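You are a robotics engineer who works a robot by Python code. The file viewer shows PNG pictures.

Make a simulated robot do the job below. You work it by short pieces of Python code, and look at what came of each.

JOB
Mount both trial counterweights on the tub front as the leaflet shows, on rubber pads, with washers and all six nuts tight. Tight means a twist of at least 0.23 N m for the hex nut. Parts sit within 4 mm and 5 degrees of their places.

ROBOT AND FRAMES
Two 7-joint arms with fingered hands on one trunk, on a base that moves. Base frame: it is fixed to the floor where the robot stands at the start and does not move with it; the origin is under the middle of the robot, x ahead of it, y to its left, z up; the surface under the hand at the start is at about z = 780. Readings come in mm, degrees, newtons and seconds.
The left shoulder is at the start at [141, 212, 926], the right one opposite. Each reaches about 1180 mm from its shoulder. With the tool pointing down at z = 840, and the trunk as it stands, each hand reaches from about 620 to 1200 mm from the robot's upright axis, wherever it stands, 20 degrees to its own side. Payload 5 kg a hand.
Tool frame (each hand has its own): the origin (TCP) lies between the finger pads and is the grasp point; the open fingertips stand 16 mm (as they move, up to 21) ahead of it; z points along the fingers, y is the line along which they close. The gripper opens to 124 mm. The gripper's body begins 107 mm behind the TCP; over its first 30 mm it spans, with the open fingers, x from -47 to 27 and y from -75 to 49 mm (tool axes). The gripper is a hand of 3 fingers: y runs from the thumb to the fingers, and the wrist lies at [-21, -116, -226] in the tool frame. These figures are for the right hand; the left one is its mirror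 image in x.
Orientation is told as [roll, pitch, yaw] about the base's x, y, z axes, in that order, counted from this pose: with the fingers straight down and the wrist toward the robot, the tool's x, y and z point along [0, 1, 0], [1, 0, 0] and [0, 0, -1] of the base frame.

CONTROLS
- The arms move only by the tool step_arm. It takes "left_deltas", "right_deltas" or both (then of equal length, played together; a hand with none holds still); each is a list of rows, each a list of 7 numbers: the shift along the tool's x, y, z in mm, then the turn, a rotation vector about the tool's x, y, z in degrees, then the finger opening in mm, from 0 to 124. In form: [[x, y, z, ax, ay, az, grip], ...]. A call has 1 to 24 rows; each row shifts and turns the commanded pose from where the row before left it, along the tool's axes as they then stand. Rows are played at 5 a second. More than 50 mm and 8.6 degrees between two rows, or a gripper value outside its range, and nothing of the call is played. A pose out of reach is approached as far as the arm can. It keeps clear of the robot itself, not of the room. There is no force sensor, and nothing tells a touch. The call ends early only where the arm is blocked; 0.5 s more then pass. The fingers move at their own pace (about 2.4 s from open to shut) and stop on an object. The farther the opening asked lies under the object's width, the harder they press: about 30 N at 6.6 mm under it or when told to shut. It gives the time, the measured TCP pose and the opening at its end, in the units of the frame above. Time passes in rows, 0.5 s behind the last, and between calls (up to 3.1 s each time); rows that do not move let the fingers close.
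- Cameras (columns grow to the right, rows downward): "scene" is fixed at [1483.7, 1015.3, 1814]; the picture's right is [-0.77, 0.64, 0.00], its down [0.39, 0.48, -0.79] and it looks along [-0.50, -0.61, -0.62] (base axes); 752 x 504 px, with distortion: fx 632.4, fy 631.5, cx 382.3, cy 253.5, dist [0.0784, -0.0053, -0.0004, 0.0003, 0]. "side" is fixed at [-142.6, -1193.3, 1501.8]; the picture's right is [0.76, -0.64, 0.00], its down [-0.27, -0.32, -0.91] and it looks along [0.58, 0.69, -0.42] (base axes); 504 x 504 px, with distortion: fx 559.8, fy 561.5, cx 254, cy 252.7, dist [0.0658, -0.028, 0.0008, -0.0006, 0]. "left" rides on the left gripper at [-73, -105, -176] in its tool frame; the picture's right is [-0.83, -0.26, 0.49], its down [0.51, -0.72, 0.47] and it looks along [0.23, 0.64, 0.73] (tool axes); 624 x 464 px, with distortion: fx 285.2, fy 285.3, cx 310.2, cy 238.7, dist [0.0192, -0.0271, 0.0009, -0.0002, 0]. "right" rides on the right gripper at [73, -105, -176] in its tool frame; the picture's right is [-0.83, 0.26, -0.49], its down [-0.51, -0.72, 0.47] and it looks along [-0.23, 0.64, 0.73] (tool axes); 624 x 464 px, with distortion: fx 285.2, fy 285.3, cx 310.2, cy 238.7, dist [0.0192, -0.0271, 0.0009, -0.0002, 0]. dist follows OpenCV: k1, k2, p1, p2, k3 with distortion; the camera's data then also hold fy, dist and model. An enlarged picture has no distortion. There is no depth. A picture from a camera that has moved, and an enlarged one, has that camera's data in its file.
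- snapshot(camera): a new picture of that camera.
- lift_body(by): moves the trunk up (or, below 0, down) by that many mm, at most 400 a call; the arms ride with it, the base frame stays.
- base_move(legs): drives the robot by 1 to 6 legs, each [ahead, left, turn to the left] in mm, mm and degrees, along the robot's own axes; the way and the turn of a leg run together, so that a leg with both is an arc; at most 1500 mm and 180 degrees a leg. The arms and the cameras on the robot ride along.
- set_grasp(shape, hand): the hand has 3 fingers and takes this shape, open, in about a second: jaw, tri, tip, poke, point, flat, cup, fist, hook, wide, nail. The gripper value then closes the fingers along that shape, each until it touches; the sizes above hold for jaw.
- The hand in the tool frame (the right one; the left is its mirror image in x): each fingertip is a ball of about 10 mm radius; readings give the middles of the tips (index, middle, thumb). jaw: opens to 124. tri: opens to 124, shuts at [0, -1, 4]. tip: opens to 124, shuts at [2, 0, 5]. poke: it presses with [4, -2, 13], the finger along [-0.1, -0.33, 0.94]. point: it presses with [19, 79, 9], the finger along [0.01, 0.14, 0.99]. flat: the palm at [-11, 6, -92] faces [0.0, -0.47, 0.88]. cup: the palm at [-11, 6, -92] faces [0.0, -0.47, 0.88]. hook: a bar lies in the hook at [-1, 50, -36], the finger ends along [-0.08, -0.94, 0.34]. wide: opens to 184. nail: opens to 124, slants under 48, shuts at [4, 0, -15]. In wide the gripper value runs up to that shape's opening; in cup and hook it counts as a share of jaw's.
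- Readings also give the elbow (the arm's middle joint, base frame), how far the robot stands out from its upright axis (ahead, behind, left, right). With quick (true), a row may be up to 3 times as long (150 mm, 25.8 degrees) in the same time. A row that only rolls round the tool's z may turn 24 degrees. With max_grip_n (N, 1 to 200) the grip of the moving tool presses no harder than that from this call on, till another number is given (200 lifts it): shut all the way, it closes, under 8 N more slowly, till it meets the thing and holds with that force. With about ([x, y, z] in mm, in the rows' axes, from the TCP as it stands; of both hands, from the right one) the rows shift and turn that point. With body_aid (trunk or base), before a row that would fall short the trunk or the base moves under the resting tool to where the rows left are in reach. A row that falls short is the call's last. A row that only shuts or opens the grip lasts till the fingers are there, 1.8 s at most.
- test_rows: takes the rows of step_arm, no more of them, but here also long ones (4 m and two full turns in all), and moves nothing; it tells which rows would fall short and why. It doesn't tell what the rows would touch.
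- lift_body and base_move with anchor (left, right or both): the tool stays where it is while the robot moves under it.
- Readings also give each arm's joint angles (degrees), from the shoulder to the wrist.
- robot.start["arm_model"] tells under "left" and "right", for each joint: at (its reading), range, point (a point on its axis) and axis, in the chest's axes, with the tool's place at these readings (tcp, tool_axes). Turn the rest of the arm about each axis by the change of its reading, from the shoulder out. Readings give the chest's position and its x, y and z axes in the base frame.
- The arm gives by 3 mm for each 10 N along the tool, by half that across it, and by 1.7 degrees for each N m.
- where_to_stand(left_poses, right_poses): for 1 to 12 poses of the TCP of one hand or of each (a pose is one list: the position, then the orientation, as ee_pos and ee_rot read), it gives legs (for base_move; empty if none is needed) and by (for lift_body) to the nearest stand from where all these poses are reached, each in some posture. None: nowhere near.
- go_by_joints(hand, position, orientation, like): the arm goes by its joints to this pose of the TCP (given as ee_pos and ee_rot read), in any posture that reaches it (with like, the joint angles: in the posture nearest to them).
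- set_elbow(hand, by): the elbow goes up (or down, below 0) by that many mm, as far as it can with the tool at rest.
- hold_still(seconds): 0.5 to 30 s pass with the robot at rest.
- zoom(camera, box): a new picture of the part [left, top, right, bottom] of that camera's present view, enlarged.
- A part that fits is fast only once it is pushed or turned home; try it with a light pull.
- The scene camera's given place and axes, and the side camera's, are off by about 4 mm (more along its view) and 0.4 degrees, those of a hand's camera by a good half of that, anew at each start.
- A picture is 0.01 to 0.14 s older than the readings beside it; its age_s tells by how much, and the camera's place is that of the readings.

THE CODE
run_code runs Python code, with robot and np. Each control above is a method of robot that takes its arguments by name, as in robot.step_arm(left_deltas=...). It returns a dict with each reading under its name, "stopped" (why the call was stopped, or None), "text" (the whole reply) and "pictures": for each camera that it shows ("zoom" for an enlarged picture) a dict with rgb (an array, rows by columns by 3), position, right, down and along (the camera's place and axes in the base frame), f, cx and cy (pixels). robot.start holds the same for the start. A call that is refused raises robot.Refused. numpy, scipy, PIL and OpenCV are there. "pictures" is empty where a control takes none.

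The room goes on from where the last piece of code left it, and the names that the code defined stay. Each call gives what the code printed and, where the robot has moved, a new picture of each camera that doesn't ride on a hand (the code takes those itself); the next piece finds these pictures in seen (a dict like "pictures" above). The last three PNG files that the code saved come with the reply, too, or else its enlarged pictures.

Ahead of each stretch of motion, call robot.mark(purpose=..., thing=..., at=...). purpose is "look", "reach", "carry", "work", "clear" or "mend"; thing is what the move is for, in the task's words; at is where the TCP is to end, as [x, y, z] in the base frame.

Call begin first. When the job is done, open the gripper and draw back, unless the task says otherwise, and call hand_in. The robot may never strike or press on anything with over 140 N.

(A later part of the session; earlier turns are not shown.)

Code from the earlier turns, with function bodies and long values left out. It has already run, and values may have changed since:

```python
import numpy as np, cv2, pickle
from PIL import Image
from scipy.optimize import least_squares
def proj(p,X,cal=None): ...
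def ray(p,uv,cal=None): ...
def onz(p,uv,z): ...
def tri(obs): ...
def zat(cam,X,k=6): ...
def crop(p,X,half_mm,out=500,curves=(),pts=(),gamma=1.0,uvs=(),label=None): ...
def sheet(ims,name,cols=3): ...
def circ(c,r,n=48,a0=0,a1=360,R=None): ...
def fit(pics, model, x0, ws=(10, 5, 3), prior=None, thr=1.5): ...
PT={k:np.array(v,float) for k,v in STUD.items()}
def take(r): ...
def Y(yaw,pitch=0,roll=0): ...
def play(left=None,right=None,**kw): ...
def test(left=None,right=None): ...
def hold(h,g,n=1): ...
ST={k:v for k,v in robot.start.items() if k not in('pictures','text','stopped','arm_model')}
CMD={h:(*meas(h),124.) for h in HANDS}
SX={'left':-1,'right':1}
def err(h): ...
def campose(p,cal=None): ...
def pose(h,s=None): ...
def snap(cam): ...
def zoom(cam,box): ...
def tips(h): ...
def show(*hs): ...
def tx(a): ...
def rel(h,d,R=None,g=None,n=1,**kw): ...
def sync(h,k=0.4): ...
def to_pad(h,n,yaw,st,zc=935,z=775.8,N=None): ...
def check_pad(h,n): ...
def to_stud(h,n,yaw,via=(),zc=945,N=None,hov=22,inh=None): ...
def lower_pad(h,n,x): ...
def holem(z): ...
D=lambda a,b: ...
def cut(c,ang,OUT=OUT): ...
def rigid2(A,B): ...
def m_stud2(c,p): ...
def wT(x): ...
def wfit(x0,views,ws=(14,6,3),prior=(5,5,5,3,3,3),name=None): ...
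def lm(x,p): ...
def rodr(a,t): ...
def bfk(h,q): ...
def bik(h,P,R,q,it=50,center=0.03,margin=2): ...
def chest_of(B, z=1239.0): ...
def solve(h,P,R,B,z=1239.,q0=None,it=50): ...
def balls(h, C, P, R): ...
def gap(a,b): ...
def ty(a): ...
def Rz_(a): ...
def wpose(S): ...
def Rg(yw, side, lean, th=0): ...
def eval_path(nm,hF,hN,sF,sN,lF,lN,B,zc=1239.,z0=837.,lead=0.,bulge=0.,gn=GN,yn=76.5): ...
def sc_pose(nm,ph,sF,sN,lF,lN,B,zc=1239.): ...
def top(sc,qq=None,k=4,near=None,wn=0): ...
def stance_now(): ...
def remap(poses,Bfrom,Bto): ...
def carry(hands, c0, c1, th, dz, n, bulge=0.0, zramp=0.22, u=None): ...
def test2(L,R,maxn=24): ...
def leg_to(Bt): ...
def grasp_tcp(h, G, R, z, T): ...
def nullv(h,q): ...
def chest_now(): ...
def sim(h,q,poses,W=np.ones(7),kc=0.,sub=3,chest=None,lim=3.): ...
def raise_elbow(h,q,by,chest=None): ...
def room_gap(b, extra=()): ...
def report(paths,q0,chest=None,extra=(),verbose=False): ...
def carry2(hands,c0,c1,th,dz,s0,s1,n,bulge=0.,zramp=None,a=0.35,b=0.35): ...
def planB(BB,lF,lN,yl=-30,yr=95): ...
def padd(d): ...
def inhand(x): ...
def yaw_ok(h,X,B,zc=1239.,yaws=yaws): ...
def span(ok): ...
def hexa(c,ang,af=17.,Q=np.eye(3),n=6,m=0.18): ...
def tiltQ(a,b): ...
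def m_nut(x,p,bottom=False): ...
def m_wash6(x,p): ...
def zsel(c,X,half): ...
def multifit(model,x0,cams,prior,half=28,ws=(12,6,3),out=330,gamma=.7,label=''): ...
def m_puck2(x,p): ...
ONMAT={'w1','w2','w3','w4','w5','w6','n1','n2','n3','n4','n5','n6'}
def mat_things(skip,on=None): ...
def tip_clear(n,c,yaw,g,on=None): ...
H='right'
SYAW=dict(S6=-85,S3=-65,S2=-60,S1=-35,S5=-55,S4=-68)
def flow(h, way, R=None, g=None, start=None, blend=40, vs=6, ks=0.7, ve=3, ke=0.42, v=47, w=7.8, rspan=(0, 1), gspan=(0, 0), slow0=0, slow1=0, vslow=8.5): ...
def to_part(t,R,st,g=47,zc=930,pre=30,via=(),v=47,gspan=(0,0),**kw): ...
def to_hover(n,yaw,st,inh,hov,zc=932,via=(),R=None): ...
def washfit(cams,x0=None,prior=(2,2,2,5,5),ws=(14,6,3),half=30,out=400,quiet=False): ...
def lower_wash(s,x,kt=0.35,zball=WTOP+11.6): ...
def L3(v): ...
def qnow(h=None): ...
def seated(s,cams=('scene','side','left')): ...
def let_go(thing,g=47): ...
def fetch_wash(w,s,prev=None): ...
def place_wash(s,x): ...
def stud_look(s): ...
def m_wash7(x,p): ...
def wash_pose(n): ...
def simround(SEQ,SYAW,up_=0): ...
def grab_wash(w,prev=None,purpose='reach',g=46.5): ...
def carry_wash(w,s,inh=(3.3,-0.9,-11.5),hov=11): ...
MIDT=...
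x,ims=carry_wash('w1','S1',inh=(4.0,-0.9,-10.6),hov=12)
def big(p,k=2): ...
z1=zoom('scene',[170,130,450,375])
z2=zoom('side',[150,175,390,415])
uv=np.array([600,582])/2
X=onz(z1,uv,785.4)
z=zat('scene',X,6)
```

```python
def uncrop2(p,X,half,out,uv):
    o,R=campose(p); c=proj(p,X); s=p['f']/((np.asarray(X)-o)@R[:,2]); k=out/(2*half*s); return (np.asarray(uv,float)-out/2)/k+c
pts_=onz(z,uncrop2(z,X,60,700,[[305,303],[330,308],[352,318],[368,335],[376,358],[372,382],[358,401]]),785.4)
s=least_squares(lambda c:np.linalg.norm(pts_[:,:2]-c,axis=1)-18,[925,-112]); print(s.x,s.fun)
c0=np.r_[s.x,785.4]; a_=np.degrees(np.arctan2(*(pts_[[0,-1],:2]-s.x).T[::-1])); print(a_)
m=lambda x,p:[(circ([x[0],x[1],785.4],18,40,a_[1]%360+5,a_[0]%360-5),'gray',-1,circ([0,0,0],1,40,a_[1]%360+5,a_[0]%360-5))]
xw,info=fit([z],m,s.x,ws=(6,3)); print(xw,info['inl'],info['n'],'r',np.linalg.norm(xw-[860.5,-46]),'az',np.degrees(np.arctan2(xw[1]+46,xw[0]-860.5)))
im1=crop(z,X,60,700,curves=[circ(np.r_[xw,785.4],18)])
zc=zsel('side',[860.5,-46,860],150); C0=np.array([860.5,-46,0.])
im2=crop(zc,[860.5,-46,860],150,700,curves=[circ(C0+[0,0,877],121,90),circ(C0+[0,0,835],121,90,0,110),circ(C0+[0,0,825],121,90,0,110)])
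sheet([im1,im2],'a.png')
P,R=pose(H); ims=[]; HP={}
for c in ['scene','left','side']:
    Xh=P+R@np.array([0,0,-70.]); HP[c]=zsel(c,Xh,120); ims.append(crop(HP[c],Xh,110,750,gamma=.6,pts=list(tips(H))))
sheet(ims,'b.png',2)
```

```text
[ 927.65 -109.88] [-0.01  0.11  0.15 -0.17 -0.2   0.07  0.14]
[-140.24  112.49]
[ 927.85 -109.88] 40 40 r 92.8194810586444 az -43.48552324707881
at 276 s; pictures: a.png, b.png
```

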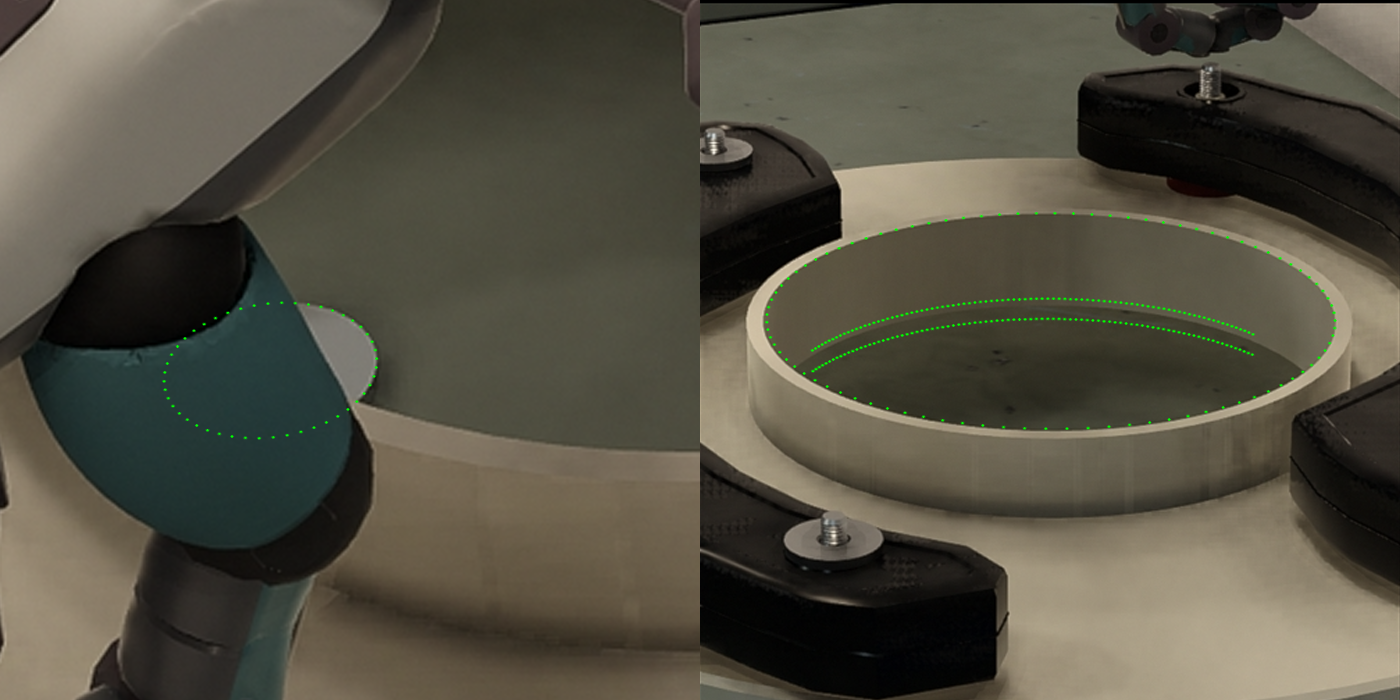

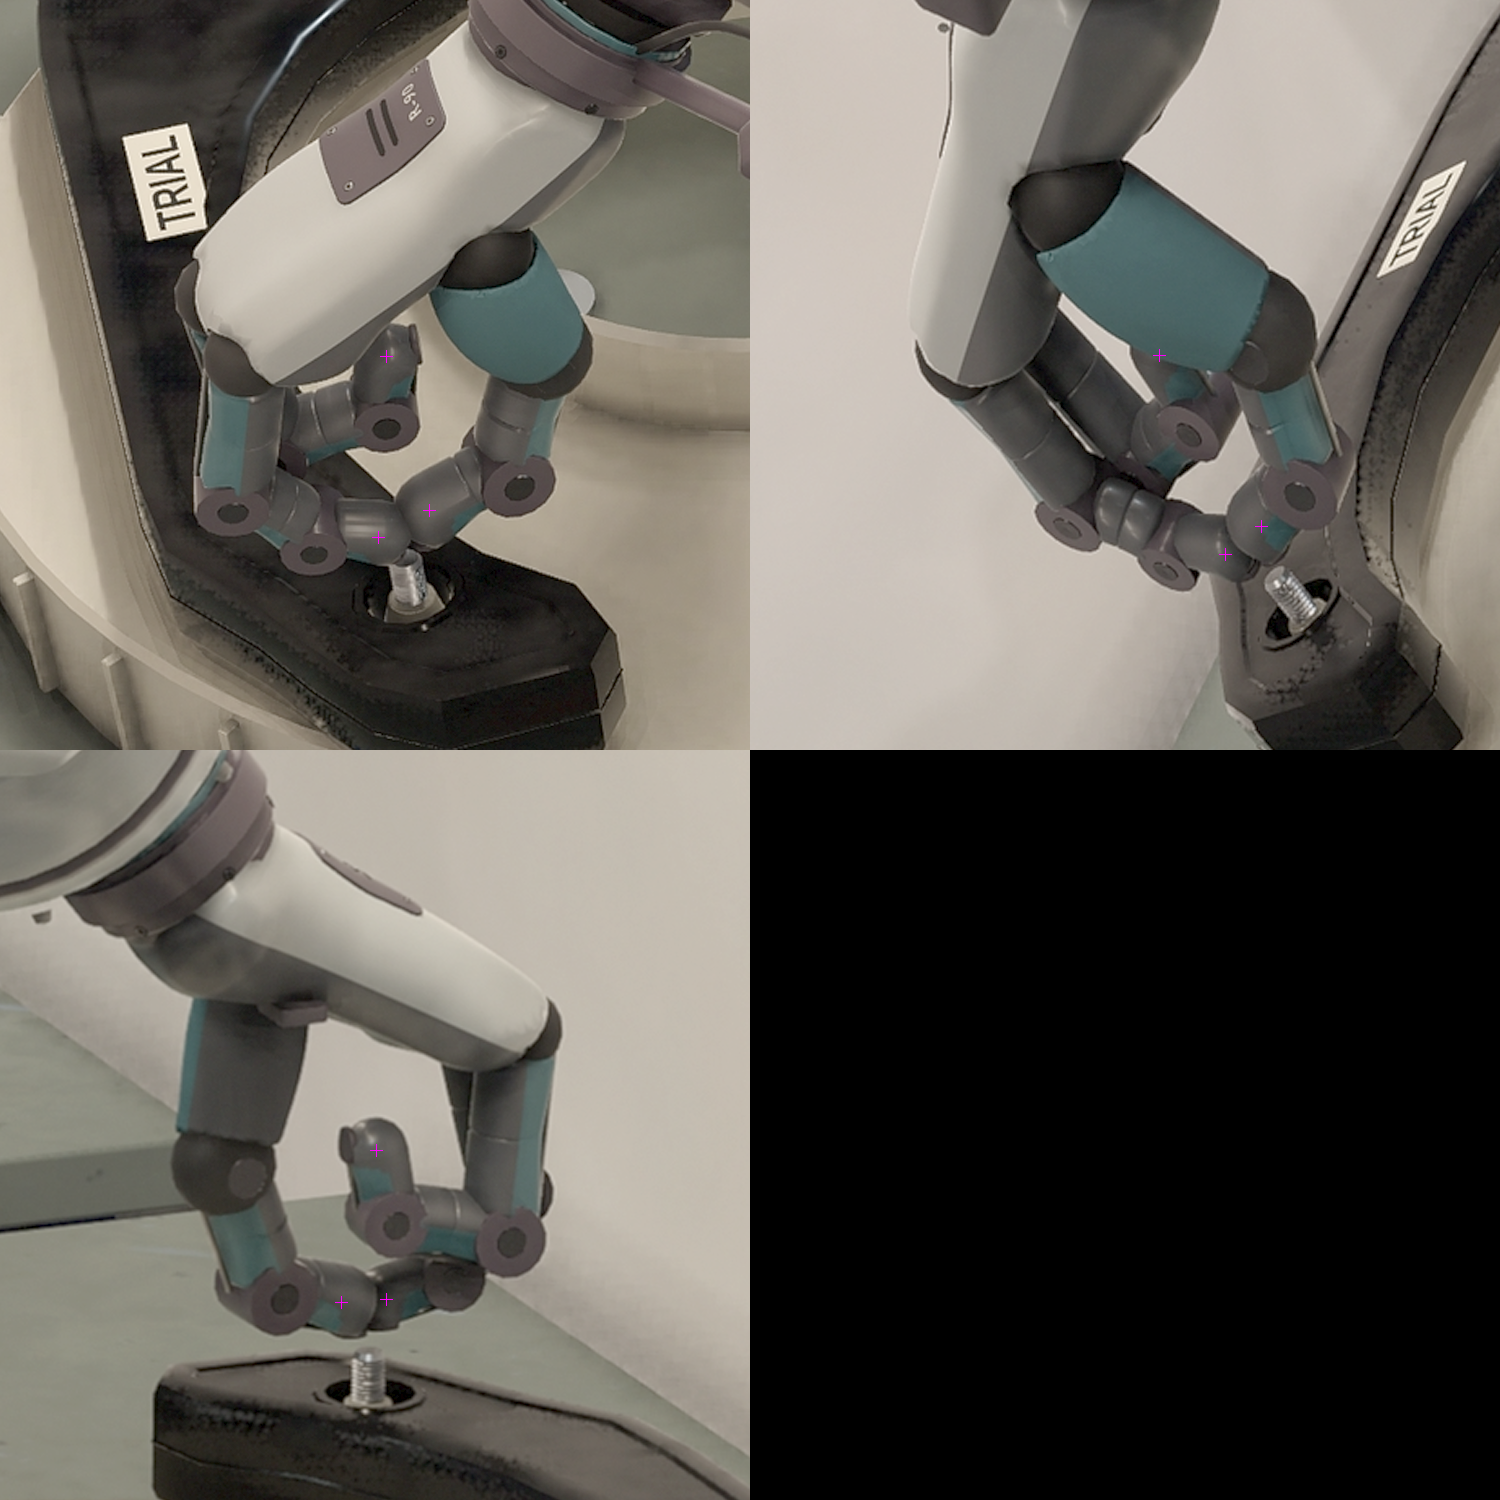

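```python
Xh=P+R@np.array([0,0,-70.]); U=lambda c,uv:(HP[c],uncrop2(HP[c],Xh,110,750,uv))
for n,a_,b_ in [('iPIP+',(233,513),(316,527)),('iDIP+',(315,555),(415,570)),('tIP+',(520,488),(550,497)),('mDIP+',(386,428),(437,433)),('iMCP',(243,358),(207,358))]:
    X,e=tri([U('scene',a_),U('left',b_)]); print(n,(X-P)@R,e)
for n,obs in [('tMCP',[('scene',(545,350)),('left',(518,337)),('side',(222,418))]),('tCMC',[('scene',(487,262)),('left',(325,205))]),('mMCP',[('scene',(212,295)),('side',(522,282))])]:
    X,e=tri([U(*o) for o in obs]); print(n,(X-P)@R,e)
for n,uv,xx in [('tIP-',(285,548),-10),('mDIP-',(396,474),-24),('mPIP-',(510,492),-26)]:
    o,v=ray(*U('side',uv)); o=(o-P)@R; v=v@R; print(n,o+v*(xx-o[0])/v[0])
```

```text
iPIP+ [ 16.02  46.53 -42.04] [0.45 0.45]
iDIP+ [ 14.23  25.53 -18.13] [0.47 0.47]
tIP+ [  9.61 -36.75 -24.59] [0.27 0.27]
mDIP+ [ -4.16  -1.17 -46.09] [0.48 0.48]
iMCP [ 14.16  36.23 -97.2 ] [0.19 0.19]
tMCP [ -4.51 -49.98 -63.73] [0.25 0.55 0.6 ]
tCMC [  12.77  -35.6  -116.65] [1.52 1.52]
mMCP [-15.12  40.8  -97.69] [0.82 0.82]
tIP- [-10.   -32.3  -24.06]
mDIP- [-24.    -2.91 -47.17]
mPIP- [-26.    32.26 -37.92]
at 276 s; pictures: none, as the robot has not moved
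```

```python
open('lib10.py','a').write('''
def hand_balls(h):
    L=[]
    def seg(a,ra,b,rb,n=5):
        for t in np.linspace(0,1,n): L.append(np.r_[np.array(a)*(1-t)+np.array(b)*t,ra*(1-t)+rb*t])
    seg((3.3,33,-14.5),9.5,(4.5,48,-32),13); seg((4.5,48,-32),13,(7,53,-58),13); seg((7,54,-46),12,(12,36,-97),13.5)
    seg((3,-34,-16),9.5,(0,-54,-34),14); seg((0,-54,-34),12,(-4.5,-62,-70),14); seg((-4.5,-62,-70),15,(13,-36,-117),19)
    seg((-13,-4,-57),9.5,(-14,6,-37),13); seg((-14,6,-37),13,(-16,42,-38),13); seg((-16,42,-38),12,(-20,40,-97),14)
    for xx in(-25,8): seg((xx,28,-112),21,(xx,-55,-160),24)
    L=np.array(L); L[:,0]*=SX[h]; return L
def collar_gap(h,P,R):
    B=hand_balls(h); C=P+B[:,:3]@R.T; r=np.linalg.norm(C[:,:2]-[860.5,-46],axis=1)
    dr=np.maximum(121-r,r-129); dz=np.maximum(829-C[:,2],C[:,2]-877)
    d=np.where((dr>0)|(dz>0),np.hypot(np.maximum(dr,0),np.maximum(dz,0)),np.maximum(dr,dz))-B[:,3]
    return d.min(),d.argmin()
''')
exec(open('lib10.py').read())
WD=np.r_[xw,785.4]; PT['w1']=WD.copy()
def inpose(h,yaw,lean,pitch=-1.2,zb=781.3+10.6):
    R=Y(yaw)@ty(lean*SX[h])@tx(pitch); return np.r_[WD[:2],zb]-R@(MIDT*[SX[h],1,1]),R
B0=np.array([[118,405,-18.9]])
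for h,ys,ls in (('right',(-150,-140,-133,-125,-115,-105),(0,8,12,16)),('left',(30,40,46,55,65),(0,8,12,16)),('right',(30,46,60),(-10,-16,-22))):
    for yw in ys:
        out=[]
        for l in ls:
            t,R_=inpose(h,yw,l); g_=collar_gap(h,t,R_); q,e,C,m=solve(h,t,R_,B0,1238.,it=80); out.append('%d: gap %.0f(%d) e%.0f m%.0f'%(l,g_[0],g_[1],e[0],m.min()))
        print(h,yw,out,q[0].round(),C[0,3].round())
```

```text
right -150 ['0: gap -14(25) e17 m2', '8: gap -9(25) e45 m2', '12: gap -7(25) e60 m2', '16: gap -5(25) e7 m2'] [  65.  -21.   12.   72.  -68. -113.  117.] [586. 176. 893.]
right -140 ['0: gap -7(28) e0 m3', '8: gap 1(25) e17 m2', '12: gap 3(25) e27 m2', '16: gap 6(25) e53 m2'] [  94.   25.  -82.   77.   50. -113.  170.] [ 581. -179. 1051.]
right -133 ['0: gap -3(28) e0 m8', '8: gap 3(10) e0 m2', '12: gap 5(10) e2 m2', '16: gap 7(10) e24 m2'] [  96.   27.  -86.   81.   49. -113.  170.] [ 576. -192. 1064.]
right -125 ['0: gap -8(9) e0 m11', '8: gap -3(9) e0 m6', '12: gap -1(10) e0 m3', '16: gap 1(10) e17 m2'] [  93.   29.  -83.   85.   43. -113.  163.] [ 560. -201. 1050.]
right -115 ['0: gap -15(9) e0 m11', '8: gap -10(9) e0 m7', '12: gap -8(9) e0 m4', '16: gap -6(9) e11 m2'] [  87.   31.  -75.   89.   32. -113.  151.] [ 533. -206. 1017.]
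right -105 ['0: gap -16(12) e0 m12', '8: gap -17(9) e0 m9', '12: gap -15(9) e0 m6', '16: gap -13(9) e5 m2'] [  76.   30.  -60.   94.   15. -113.  133.] [ 494. -188.  952.]
left 30 ['0: gap -13(9) e0 m14', '8: gap -9(9) e0 m11', '12: gap -7(9) e0 m12', '16: gap -5(8) e0 m15'] [  71.   -8.  -55.   75.  -11. -100.  103.] [669. 320. 896.]
left 40 ['0: gap -6(9) e0 m12', '8: gap -1(9) e0 m9', '12: gap 1(10) e0 m7', '16: gap 2(10) e0 m10'] [  71.  -12.  -54.   70.  -14. -105.  110.] [659. 294. 905.]
left 46 ['0: gap -3(28) e0 m11', '8: gap 3(10) e0 m9', '12: gap 5(10) e0 m6', '16: gap 7(10) e0 m7'] [  72.  -13.  -53.   67.  -15. -108.  115.] [656. 279. 913.]
left 55 ['0: gap -8(28) e0 m8', '8: gap -1(25) e0 m7', '12: gap 1(25) e0 m4', '16: gap 4(25) e0 m4'] [  75.  -16.  -54.   61.  -12. -111.  123.] [659. 259. 932.]
left 65 ['0: gap -15(25) e0 m4', '8: gap -11(25) e0 m6', '12: gap -8(25) e0 m3', '16: gap -6(25) e15 m2'] [  79.  -17.  -58.   54.   -4. -113.  135.] [672. 239. 963.]
right 30 ['-10: gap -15(41) e0 m49', '-16: gap -11(41) e0 m46', '-22: gap -8(41) e0 m43'] [ 65.  43. -45. 101.  42. -57. -13.] [ 376. -253.  952.]
right 46 ['-10: gap -7(41) e0 m53', '-16: gap -2(41) e0 m50', '-22: gap -1(39) e0 m47'] [ 66.  44. -44.  97.  59. -54. -37.] [ 376. -259.  960.]
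right 60 ['-10: gap -17(25) e0 m48', '-16: gap -13(25) e0 m52', '-22: gap -9(25) e0 m52'] [ 66.  43. -42.  92.  72. -58. -59.] [ 385. -253.  956.]
at 276 s; pictures: none, as the robot has not moved
```

```python
sync(H,0.7); AZ=-43.5; RD=Y(AZ)@tx(4); OUT=np.array([np.cos(np.radians(AZ)),np.sin(np.radians(AZ)),0])
ti=np.array([1.5,55,-4.]); t=WD+[0,0,7+22]-RD@ti; p=CMD[H][0]
a=flow(H,[p+[0,0,35],[t[0],t[1],935],t],RD,90,blend=[20,50],rspan=(0.1,0.6),gspan=(0.03,0.05),ve=5,ke=0.4,v=36)
print(len(a),t,report({H:a},{H:qnow()}),[round(collar_gap(H,q_[0],q_[1])[0]) for q_ in a]); tt=test(right=a); print(tt)
robot.mark(purpose='mend',thing='dropped washer',at=L3(t-[0,0,24]))
play(right=a); show(H)
x,inh,im=washfit([H,'scene'],x0=np.r_[WD,0,0],prior=(2,2,0.1,0.3,0.3),half=45,out=600); sheet(im,'a.png'); print(tips(H))
```

```text
15 [886.81 -73.   814.25]  | right margin 32 (j4) room 84 dq 4.1 err 0.0 end [116, 45, -110, 109, 47, -73, 101] [114, 122, 109, 86, 71, 67, 62, 67, 67, 44, 24, 15, 14, 13, 13]
every row is in reach
right fingertips at the last pose, as now bent (base frame): [[896.0, -72.0, 827.0], [878.0, -80.0, 880.0], [882.0, -64.0, 830.0]]
right p [887.4 -72.1 813. ] rpy [ -0.    4.1 -43.8] dp [ 0.56  0.94 -1.25] dr [ 0.08  0.11 -0.29] g 92.0 tips [[-0.4, 55.3, 5.0], [-13.1, -4.9, -56.6], [0.0, -56.4, 3.9]] q [115, 45, -110, 108, 47, -73, 102] elb [491.0, -294.0, 1205.0]
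stop 101 t 279.1 chest [300.0, 323.3, 1240.1] base [247.1, 342.0, -18.9]
washer [ 928.41 -109.82  785.42    0.02    0.37] in tool [ 1.16 57.59 23.49] 144 181
[[ 926.65 -110.28  804.03]
 [ 877.74  -80.95  869.81]
 [ 846.56  -32.94  813.18]]
at 279 s; pictures: scene, side, a.png
```

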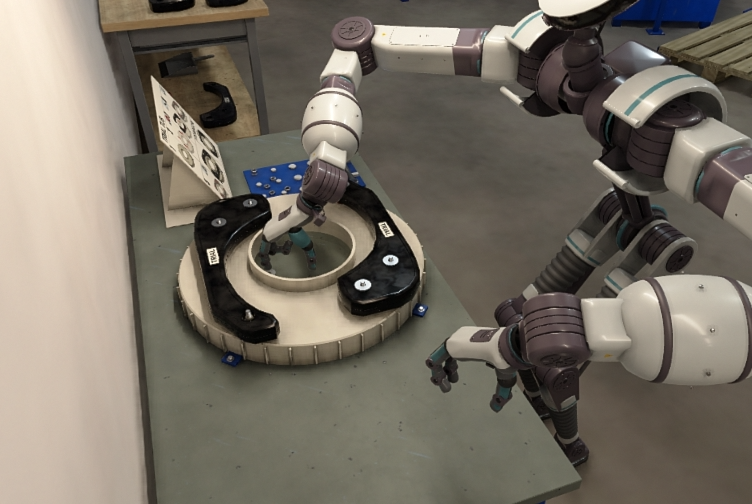

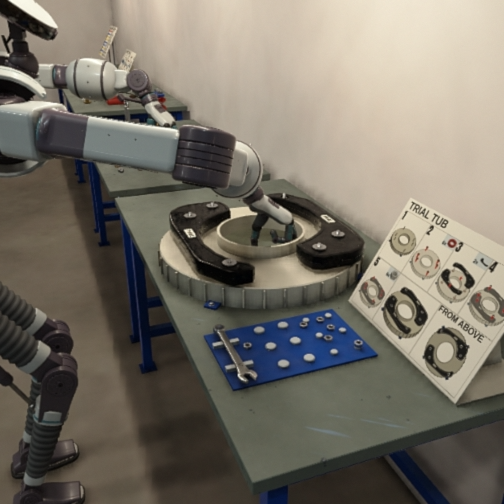

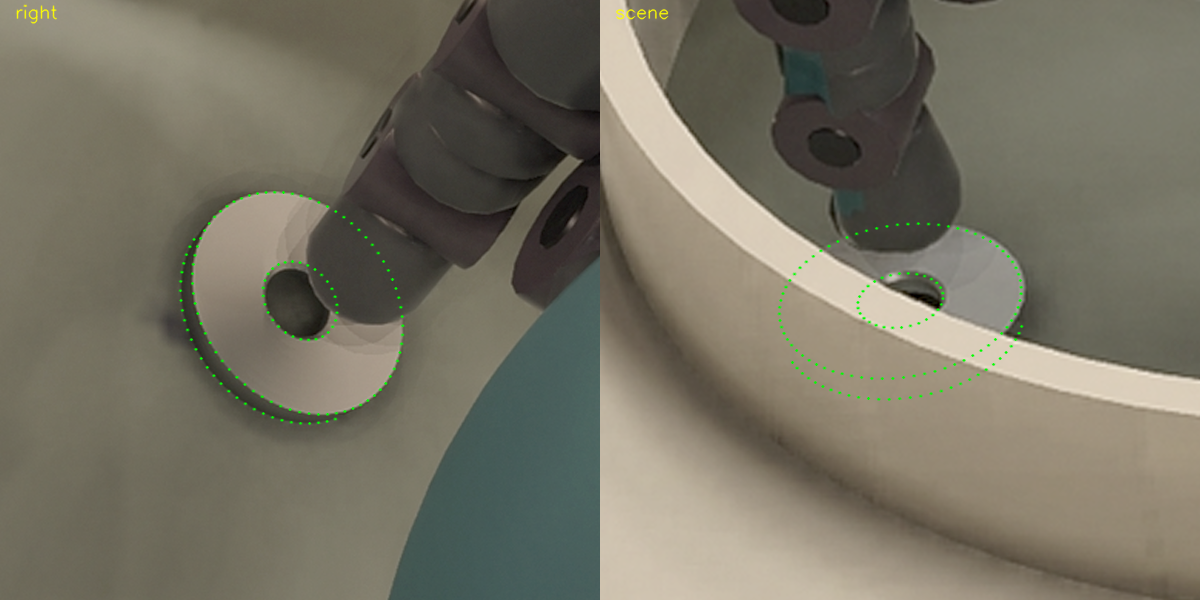

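```python
p,R,g=CMD[H]; d=np.r_[x[:2],790.3]-tips(H)[0]; p1=p+d; p2=p1-55*OUT
a=[(p+d*np.array([1,1,f]),R,g) for f in (0.45,0.85,1.0,1.0)]
a+=flow(H,[p2],start=a[-1],vs=4,ks=0.6,ve=4,ke=0.6,v=13)
WD2=np.r_[x[:2],785.4]-55*OUT; RG=Y(AZ)@tx(-1.2); MIDT=np.array([3.8,-0.9,-15.4]); tg=np.r_[WD2[:2],781.3+10.5]-RG@MIDT
b=[(p2+[0,0,6],R,g)]; b+=flow(H,[p2+[0,0,12],np.r_[tg[:2],p2[2]+12],tg+[0,0,16]],RG,46,start=b[-1],blend=[6,14],vs=6,ve=4,v=14,rspan=(0.1,0.8))
print(len(a),len(b),np.array([q_[0] for q_ in a+b]).round(1).tolist(),min(collar_gap(H,q_[0],q_[1])[0] for q_ in a+b),report({H:a+b},{H:qnow()}))
play(right=a+b); show(H)
x,inh,im=washfit([H,'scene'],x0=np.r_[WD2,0,0],prior=(4,4,0.1,0.3,0.3),ws=(30,15,6,3),half=45,out=600); sheet(im,'a.png'); print(tips(H),WD2)
```

```text
10 9 [[888.6, -72.5, 808.1], [888.6, -72.5, 802.6], [888.6, -72.5, 800.5], [888.6, -72.5, 800.5], [884.8, -68.9, 800.5], [877.9, -62.4, 800.5], [868.6, -53.6, 800.5], [859.4, -44.9, 800.5], [852.5, -38.3, 800.5], [848.7, -34.7, 800.5], [848.7, -34.7, 806.5], [851.1, -37.3, 812.2], [859.0, -45.8, 812.5], [867.4, -54.7, 812.5], [875.7, -63.7, 812.5], [883.5, -72.0, 810.1], [886.5, -75.3, 802.8], [886.8, -75.6, 796.7], [886.8, -75.6, 792.4]] 12.186727170995766  | right margin 29 (j4) room 52 dq 1.7 err 0.0 end [114, 44, -112, 109, 38, -74, 106]
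right p [886.3 -74.1 791.1] rpy [ -0.1  -1.  -43.8] dp [-0.48  1.49 -1.37] dr [ 0.04  0.21 -0.31] g 45.4 tips [[2.8, 33.1, -14.0], [-13.1, -4.9, -56.6], [2.7, -33.0, -16.7]] q [113, 44, -111, 109, 38, -75, 106] elb [493.0, -292.0, 1184.0]
stop 102 t 283.2 chest [300.2, 325.0, 1240.5] base [247.1, 342.0, -18.9]
washer [889.74 -72.13 785.43  -0.06   0.1 ] in tool [3.79 1.03 5.64] 191 239
[[911.97 -94.77 805.63]
 [873.05 -79.36 847.58]
 [864.17 -49.05 807.15]] [888.52 -71.96 785.4 ]
at 283 s; pictures: scene, side, a.png
```

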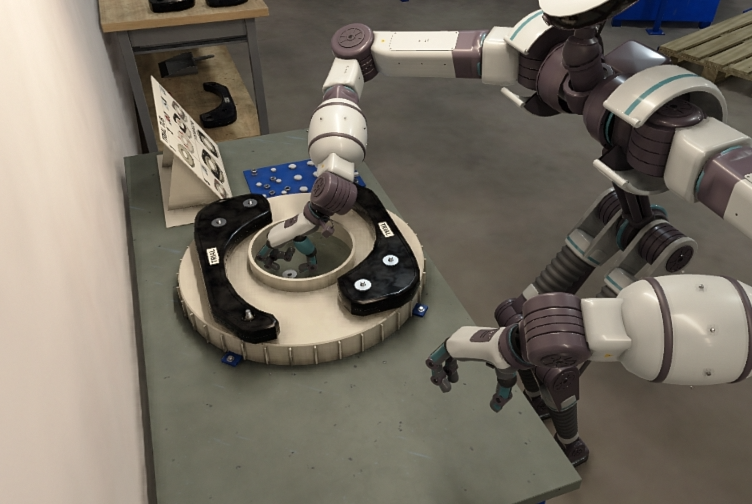

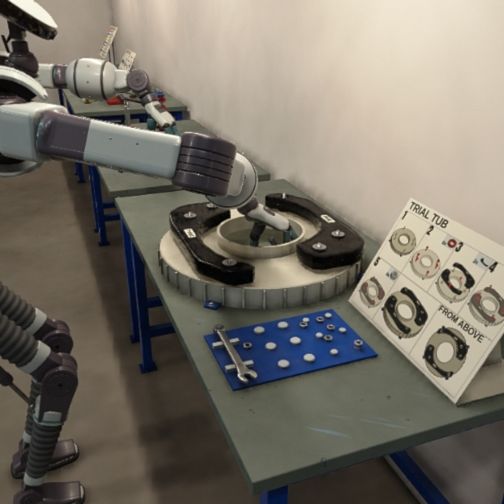

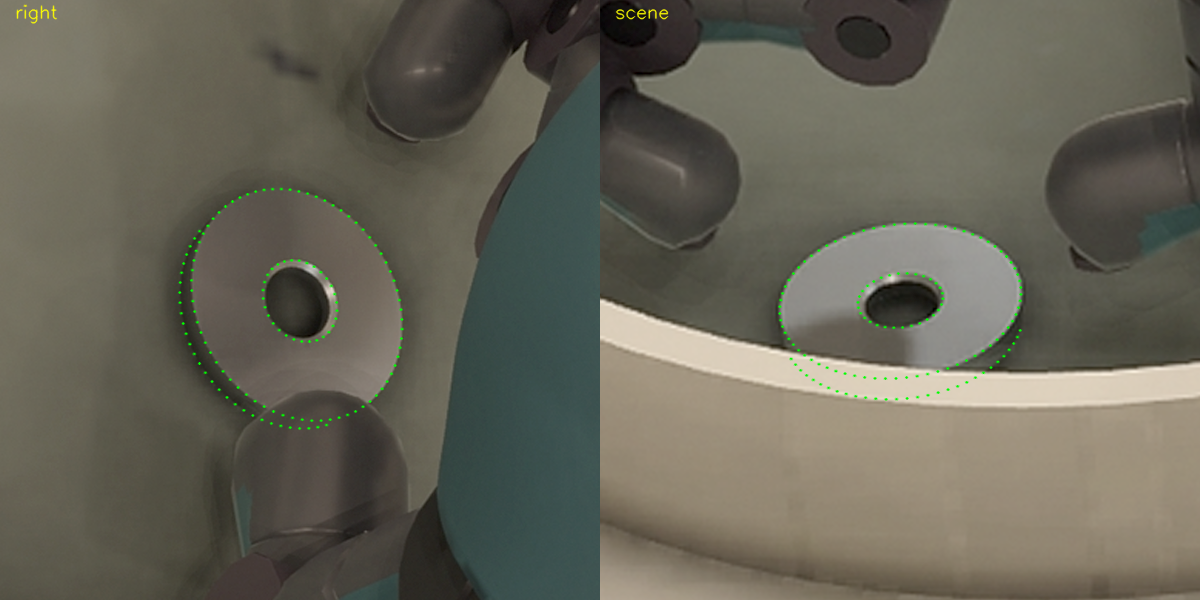

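```python
p,R,g=CMD[H]; d=R@np.array([inh[0]-3.6,inh[1]+0.7,0]); d[2]=-15.2
R2=Y(AZ)@tx(-2.0)
a=[(p+d*np.array([1,1,f]),R2,g) for f in (0.45,0.8,1.0)]
play(right=a); show(H)
play(right=hold(H,0,3),max_grip_n=5); show(H)
x,inh,im=washfit([H,'scene'],x0=x,prior=(2,2,1,3,3),ws=(14,6,3),half=36,out=700); sheet(im,'a.png'); print(tips(H))
```

```text
right p [888.4 -76.3 775.5] rpy [ -0.1  -1.9 -43.8] dp [ 0.24  0.31 -1.75] dr [-0.    0.11 -0.33] g 45.4 tips [[2.8, 33.1, -14.0], [-13.1, -4.9, -56.6], [2.6, -34.6, -17.4]] q [112, 44, -112, 108, 36, -74, 108] elb [496.0, -287.0, 1182.0]
stop 103 t 284.2 chest [301.3, 324.0, 1240.2] base [247.1, 342.0, -18.9]
right p [887.9 -75.3 776.6] rpy [ -0.1  -1.9 -43.8] dp [-0.33  1.27 -0.67] dr [ 0.03  0.12 -0.28] g 26.3 tips [[4.2, 23.3, -13.4], [-11.6, -4.7, -65.7], [2.8, -24.9, -16.5]] q [112, 44, -112, 108, 36, -74, 108] elb [497.0, -287.0, 1181.0]
stop 104 t 286.1 chest [301.1, 324.1, 1240.3] base [247.1, 342.0, -18.9]
washer [890.1  -70.94 785.79   0.36   0.51] in tool [ 4.72 -1.12 -9.28] 169 217
[[907.26 -88.11 790.71]
 [874.91 -78.92 842.08]
 [871.44 -55.71 792.22]]
at 286 s; pictures: scene, side, a.png
```

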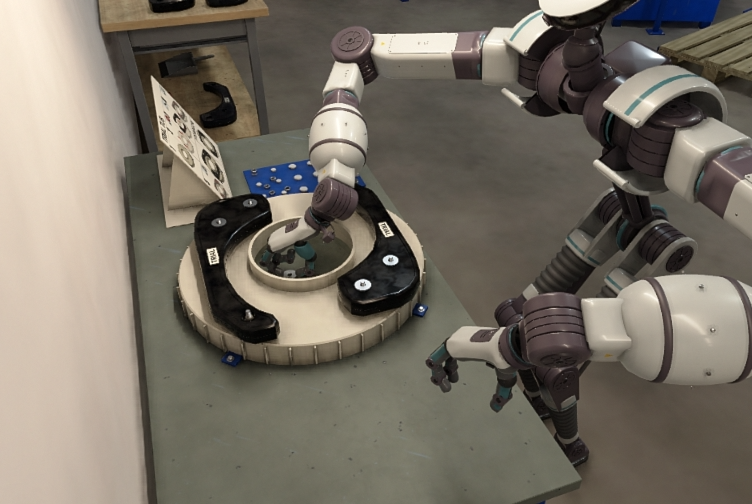

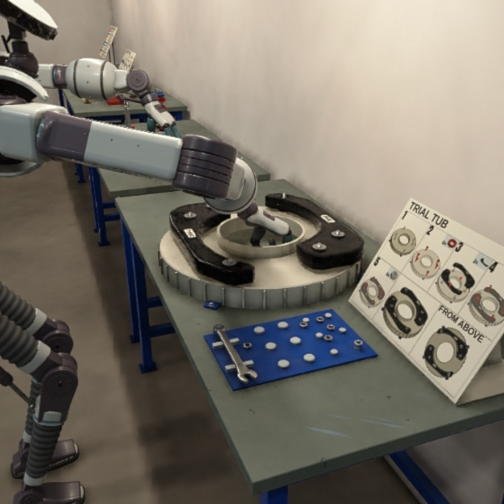

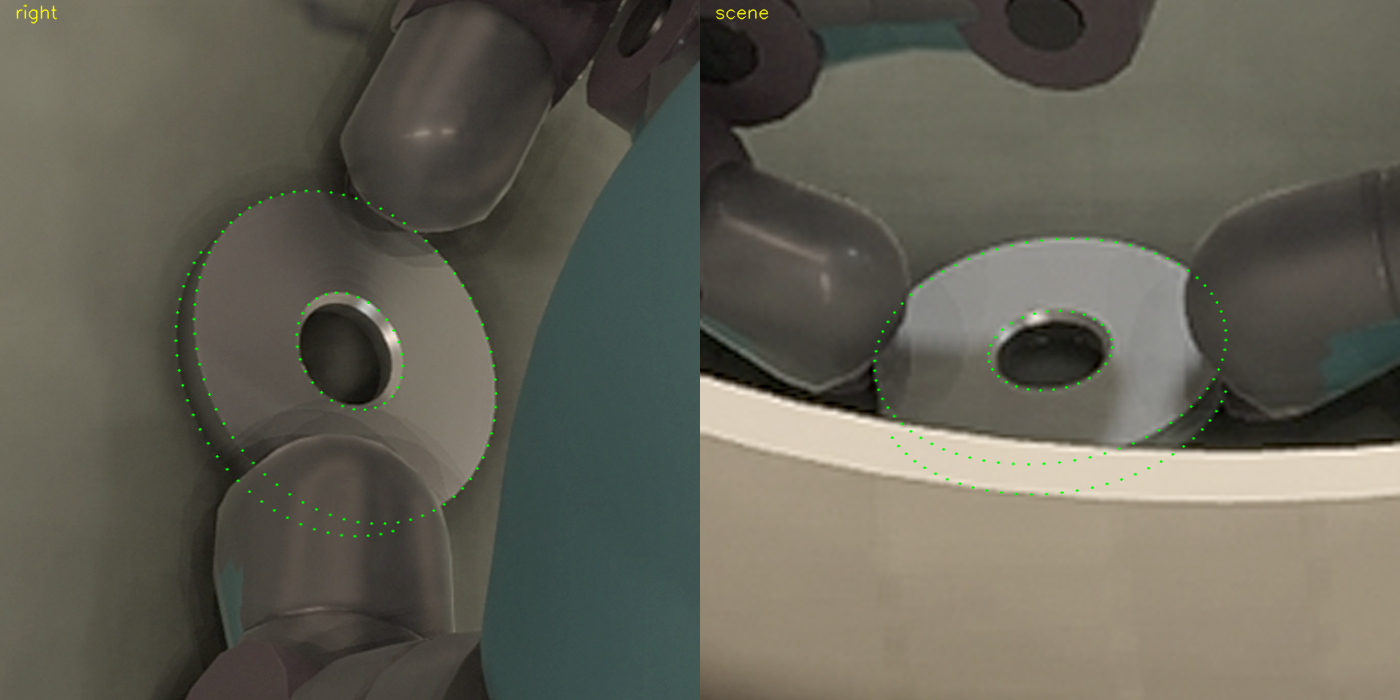

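```python
def inhand_w(x0,cams=(H,'scene')):
    P,Rm=pose(H); x,inh,im=washfit(list(cams),x0=x0,prior=(2,2,2,6,6),ws=(16,8,4,3),half=32,out=500,quiet=True)
    print('t',ST['t'],'g',ST[H+'_grip_width'],'in tool',inh,'tilt in tool',np.r_[x[3:5],0]@Rm,'z',x[2].round(1)); return x,inh,im
play(right=rel(H,[0,0,11],n=2,v=8,a=0.4,b=0.2)); P,Rm=pose(H)
x,inh,ims=inhand_w(np.r_[P+Rm@inh,0,0])
for k in range(2):
    take(robot.hold_still(seconds=1.2)); x,inh,im=inhand_w(x); ims+=im
sheet(ims,'a.png',2)
```

```text
t 287.0 g 26.0 in tool [ 4.79 -0.74 -8.75] tilt in tool [1.26 0.12 0.  ] z 795.9
t 288.2 g 26.0 in tool [ 4.82 -0.81 -8.87] tilt in tool [1.22 0.18 0.  ] z 796.0
t 289.4 g 26.0 in tool [ 4.82 -0.8  -8.88] tilt in tool [1.23 0.2  0.01] z 796.0
at 289 s; pictures: scene, side, a.png
```

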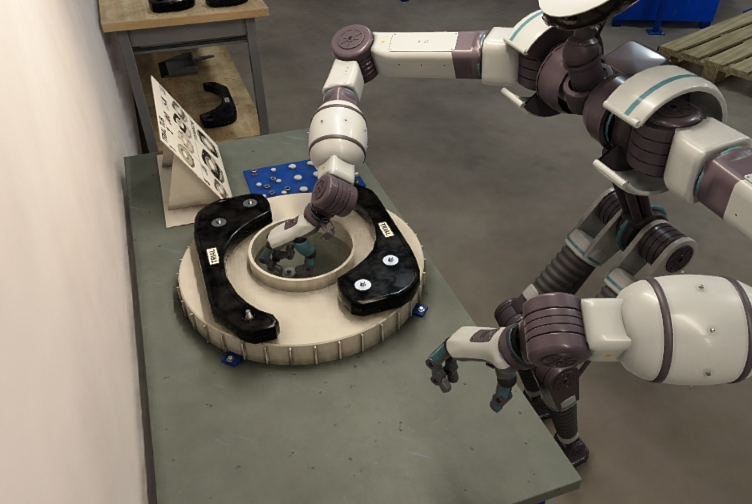

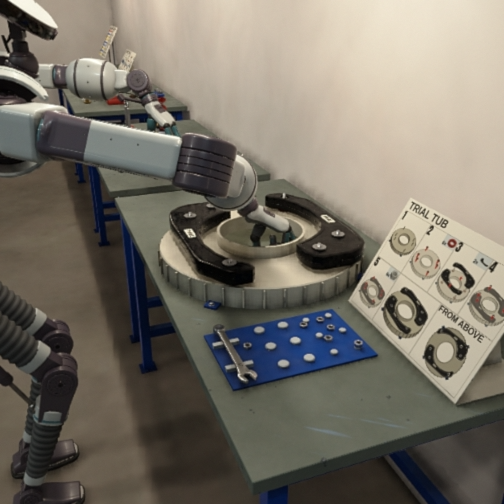

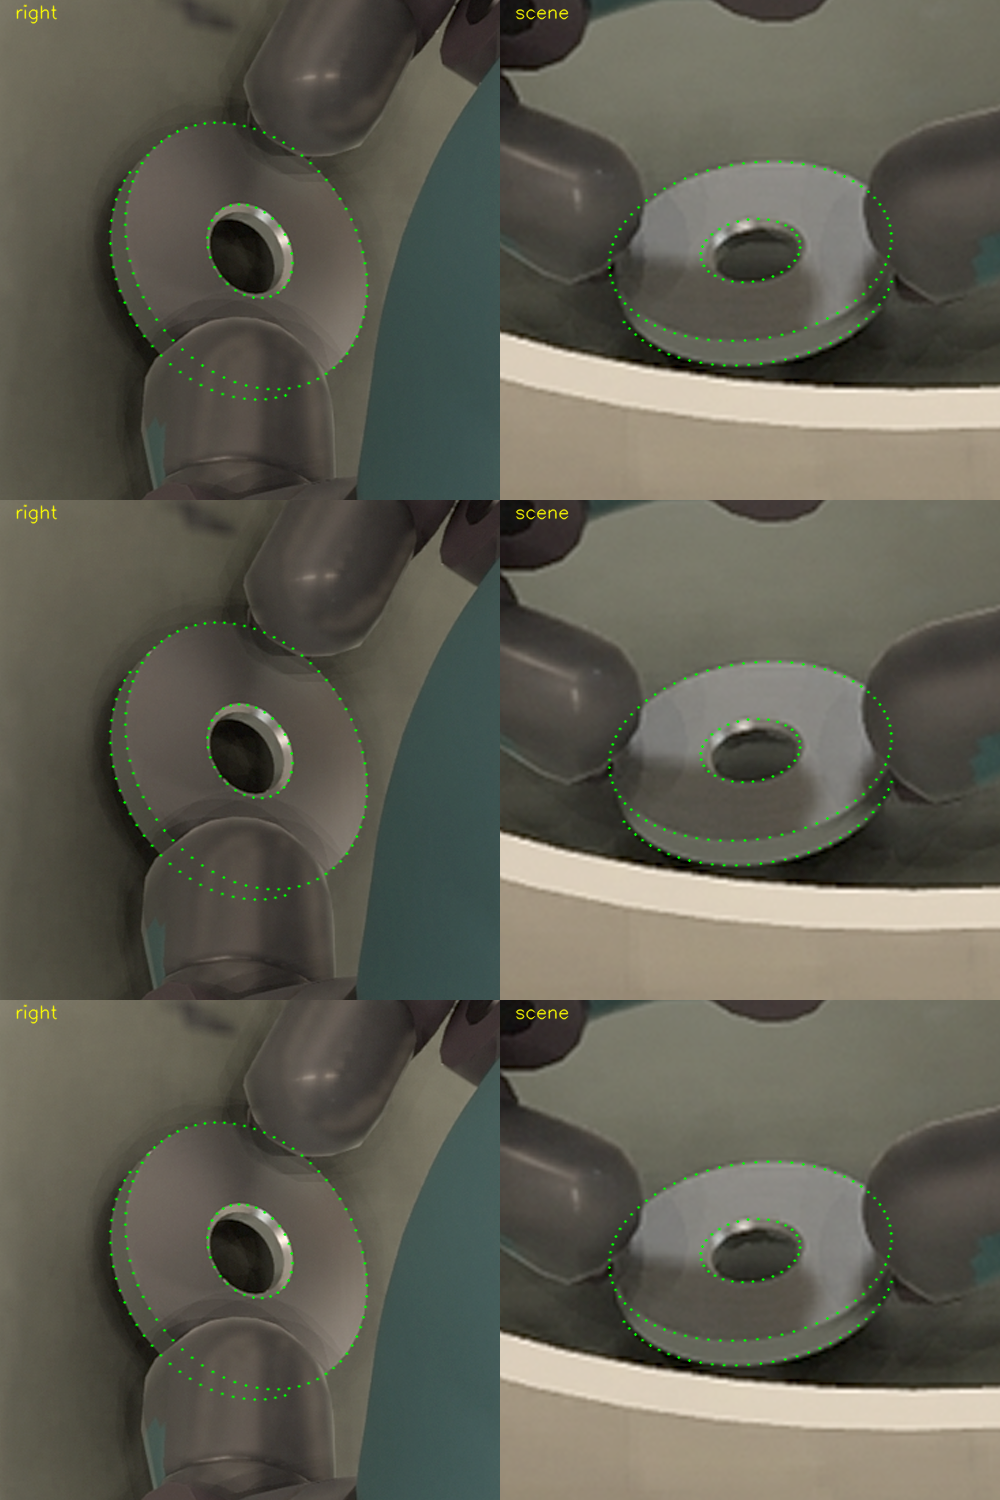

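```python
sync(H,0.5); p,R,g=CMD[H]; t=PT['S1']+[0,0,12]-R@inh
b=flow(H,[[872,-58,850],[872,-58,912],[965,65,914],[t[0],t[1],t[2]+9],t],blend=[30,38,60,12],vs=5,ks=0.25,ve=3,ke=0.3,v=21)
print(len(b),np.array([q_[0] for q_ in b]).round().tolist(),min(collar_gap(H,q_[0],q_[1])[0] for q_ in b),report({H:b},{H:qnow()}))
```

```text
26 [[887.0, -75.0, 793.0], [885.0, -73.0, 799.0], [883.0, -70.0, 807.0], [881.0, -67.0, 817.0], [877.0, -64.0, 831.0], [874.0, -60.0, 848.0], [872.0, -58.0, 868.0], [872.0, -57.0, 889.0], [879.0, -49.0, 906.0], [891.0, -33.0, 912.0], [903.0, -17.0, 913.0], [916.0, -0.0, 913.0], [928.0, 16.0, 913.0], [941.0, 32.0, 913.0], [956.0, 46.0, 914.0], [973.0, 58.0, 914.0], [991.0, 68.0, 914.0], [1011.0, 75.0, 914.0], [1031.0, 80.0, 914.0], [1048.0, 84.0, 914.0], [1061.0, 87.0, 915.0], [1071.0, 89.0, 915.0], [1078.0, 91.0, 914.0], [1083.0, 92.0, 913.0], [1085.0, 93.0, 909.0], [1086.0, 93.0, 906.0]] 17.5027785695992  | right margin 26 (j4) room 51 dq 3.6 err 0.0 end [118, 16, -103, 82, 52, -80, 99]
at 289 s; pictures: none, as the robot has not moved
```

```python
b=flow(H,[[872,-58,850],[872,-58,912],[965,65,914],[t[0],t[1],t[2]+9],t],blend=[30,38,60,12],vs=5,ks=0.28,ve=3.5,ke=0.33,v=22.5); print(len(b))
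robot.mark(purpose='carry',thing='washer',at=L3(t-[0,0,19]))
play(right=b); show(H); ONMAT.discard('w1')
P,Rm=pose(H); x,inh,im=washfit([H,'scene','side','left'],x0=np.r_[P+Rm@inh,0,0],prior=(2,2,3,6,6),ws=(20,12,6,3)); print('to stud',PT['S1']-x[:3]); sheet(im,'a.png',4)
```

```text
24
right p [1085.3   93.2  904.8] rpy [ -0.1  -1.9 -43.8] dp [-0.24  0.61 -0.96] dr [ 0.02  0.08 -0.15] g 26.0 tips [[4.2, 23.3, -13.4], [-12.6, -3.7, -69.1], [2.8, -24.9, -16.5]] q [118, 16, -103, 82, 53, -80, 99] elb [661.0, -125.0, 1224.0]
stop 108 t 294.6 chest [300.8, 324.5, 1240.4] base [247.1, 342.0, -18.9]
washer [1087.95   97.33  913.73    2.08    0.83] in tool [ 4.74 -0.65 -9.01] 292 447
to stud [  0.16  -0.44 -11.19]
at 295 s; pictures: scene, side, a.png
```

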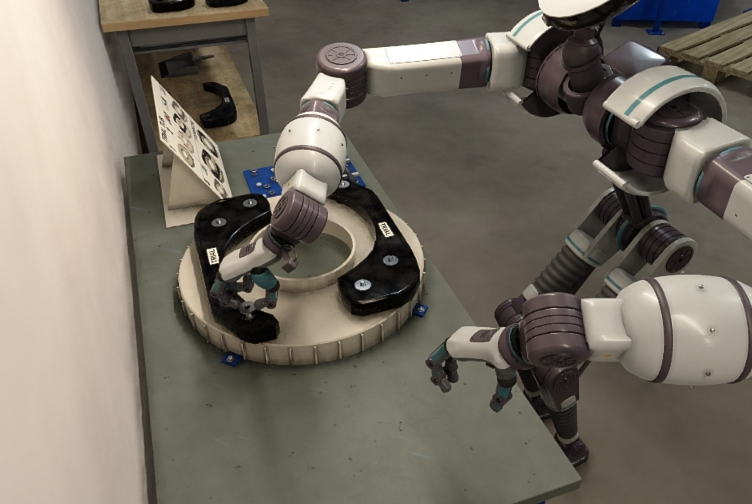

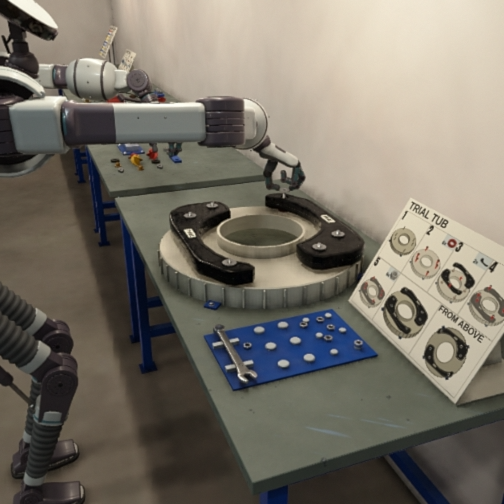

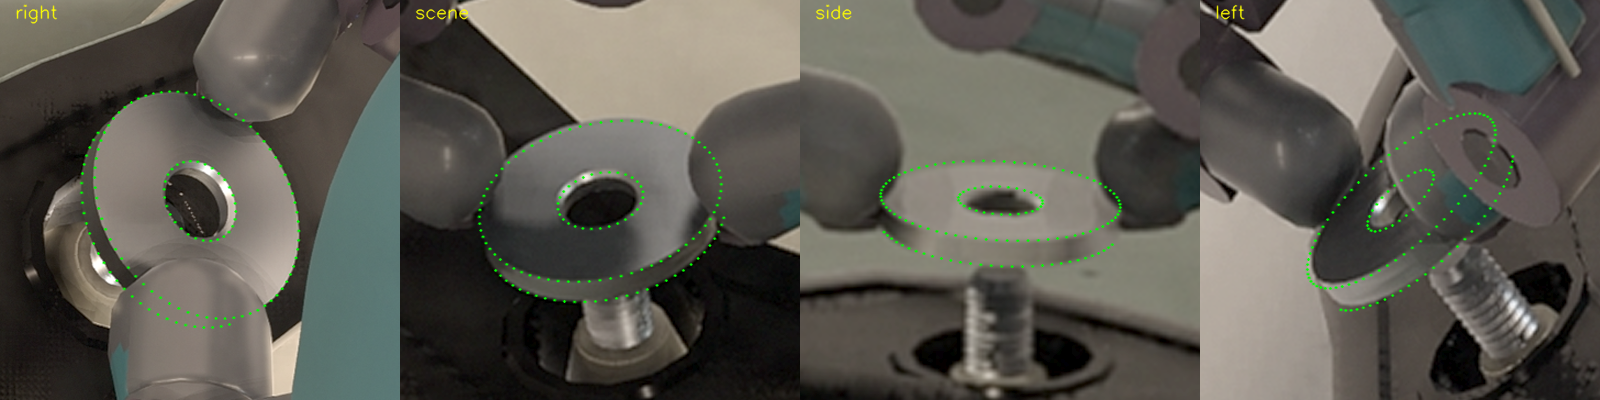

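```python
ok,ims=place_wash('S1',x,0.3)
if ok: ims+=stud_look('S1')
sheet(ims,'b.png',4)
ims=[]
for s in ['S1','S2','S3','S4','S5','S6']: ims+=seated(s,('scene','side'))
sheet(ims,'a.png',4)
```

```text
right p [1085.9   92.5  887.3] rpy [  0.1  -2.3 -43.8] dp [0.1  0.51 0.63] dr [ 0.45 -0.09 -0.12] g 26.0 tips [[4.2, 23.3, -13.4], [-12.6, -3.7, -69.1], [2.8, -24.9, -16.5]] q [117, 16, -104, 82, 51, -79, 100] elb [662.0, -124.0, 1217.0]
stop 109 t 296.1 chest [300.7, 324.6, 1240.4] base [247.2, 342.0, -18.9]
washer [1088.56   96.23  895.54    0.95    0.17] in tool [ 4.51 -0.3  -8.23] 317 447
to stud [-0.44  0.66  7.  ]
stud S1 hand [ 0.39 -0.2  -0.  ] 33 42 fixed [-0.18 -0.1   0.19] 101 123
seated S1 [1088.1    96.31  893.29   -0.04    0.33] off [-0.02 -0.57] 179 209
seated S2 [ 976.66 -239.86  893.16    0.07    0.03] off [0.5  0.24] 186 209
seated S3 [ 872.76 -267.13  893.3    -0.      0.06] off [0.46 0.14] 191 208
seated S4 [743.63 148.18 893.06  -0.02  -0.05] off [-0.19 -0.67] 188 206
seated S5 [846.82 175.66 893.22  -0.13  -0.05] off [-0.93 -0.27] 193 208
seated S6 [ 631.72 -188.05  893.22    0.09   -0.13] off [-0.27  0.09] 136 163
at 297 s; pictures: scene, side, b.png, a.png
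```

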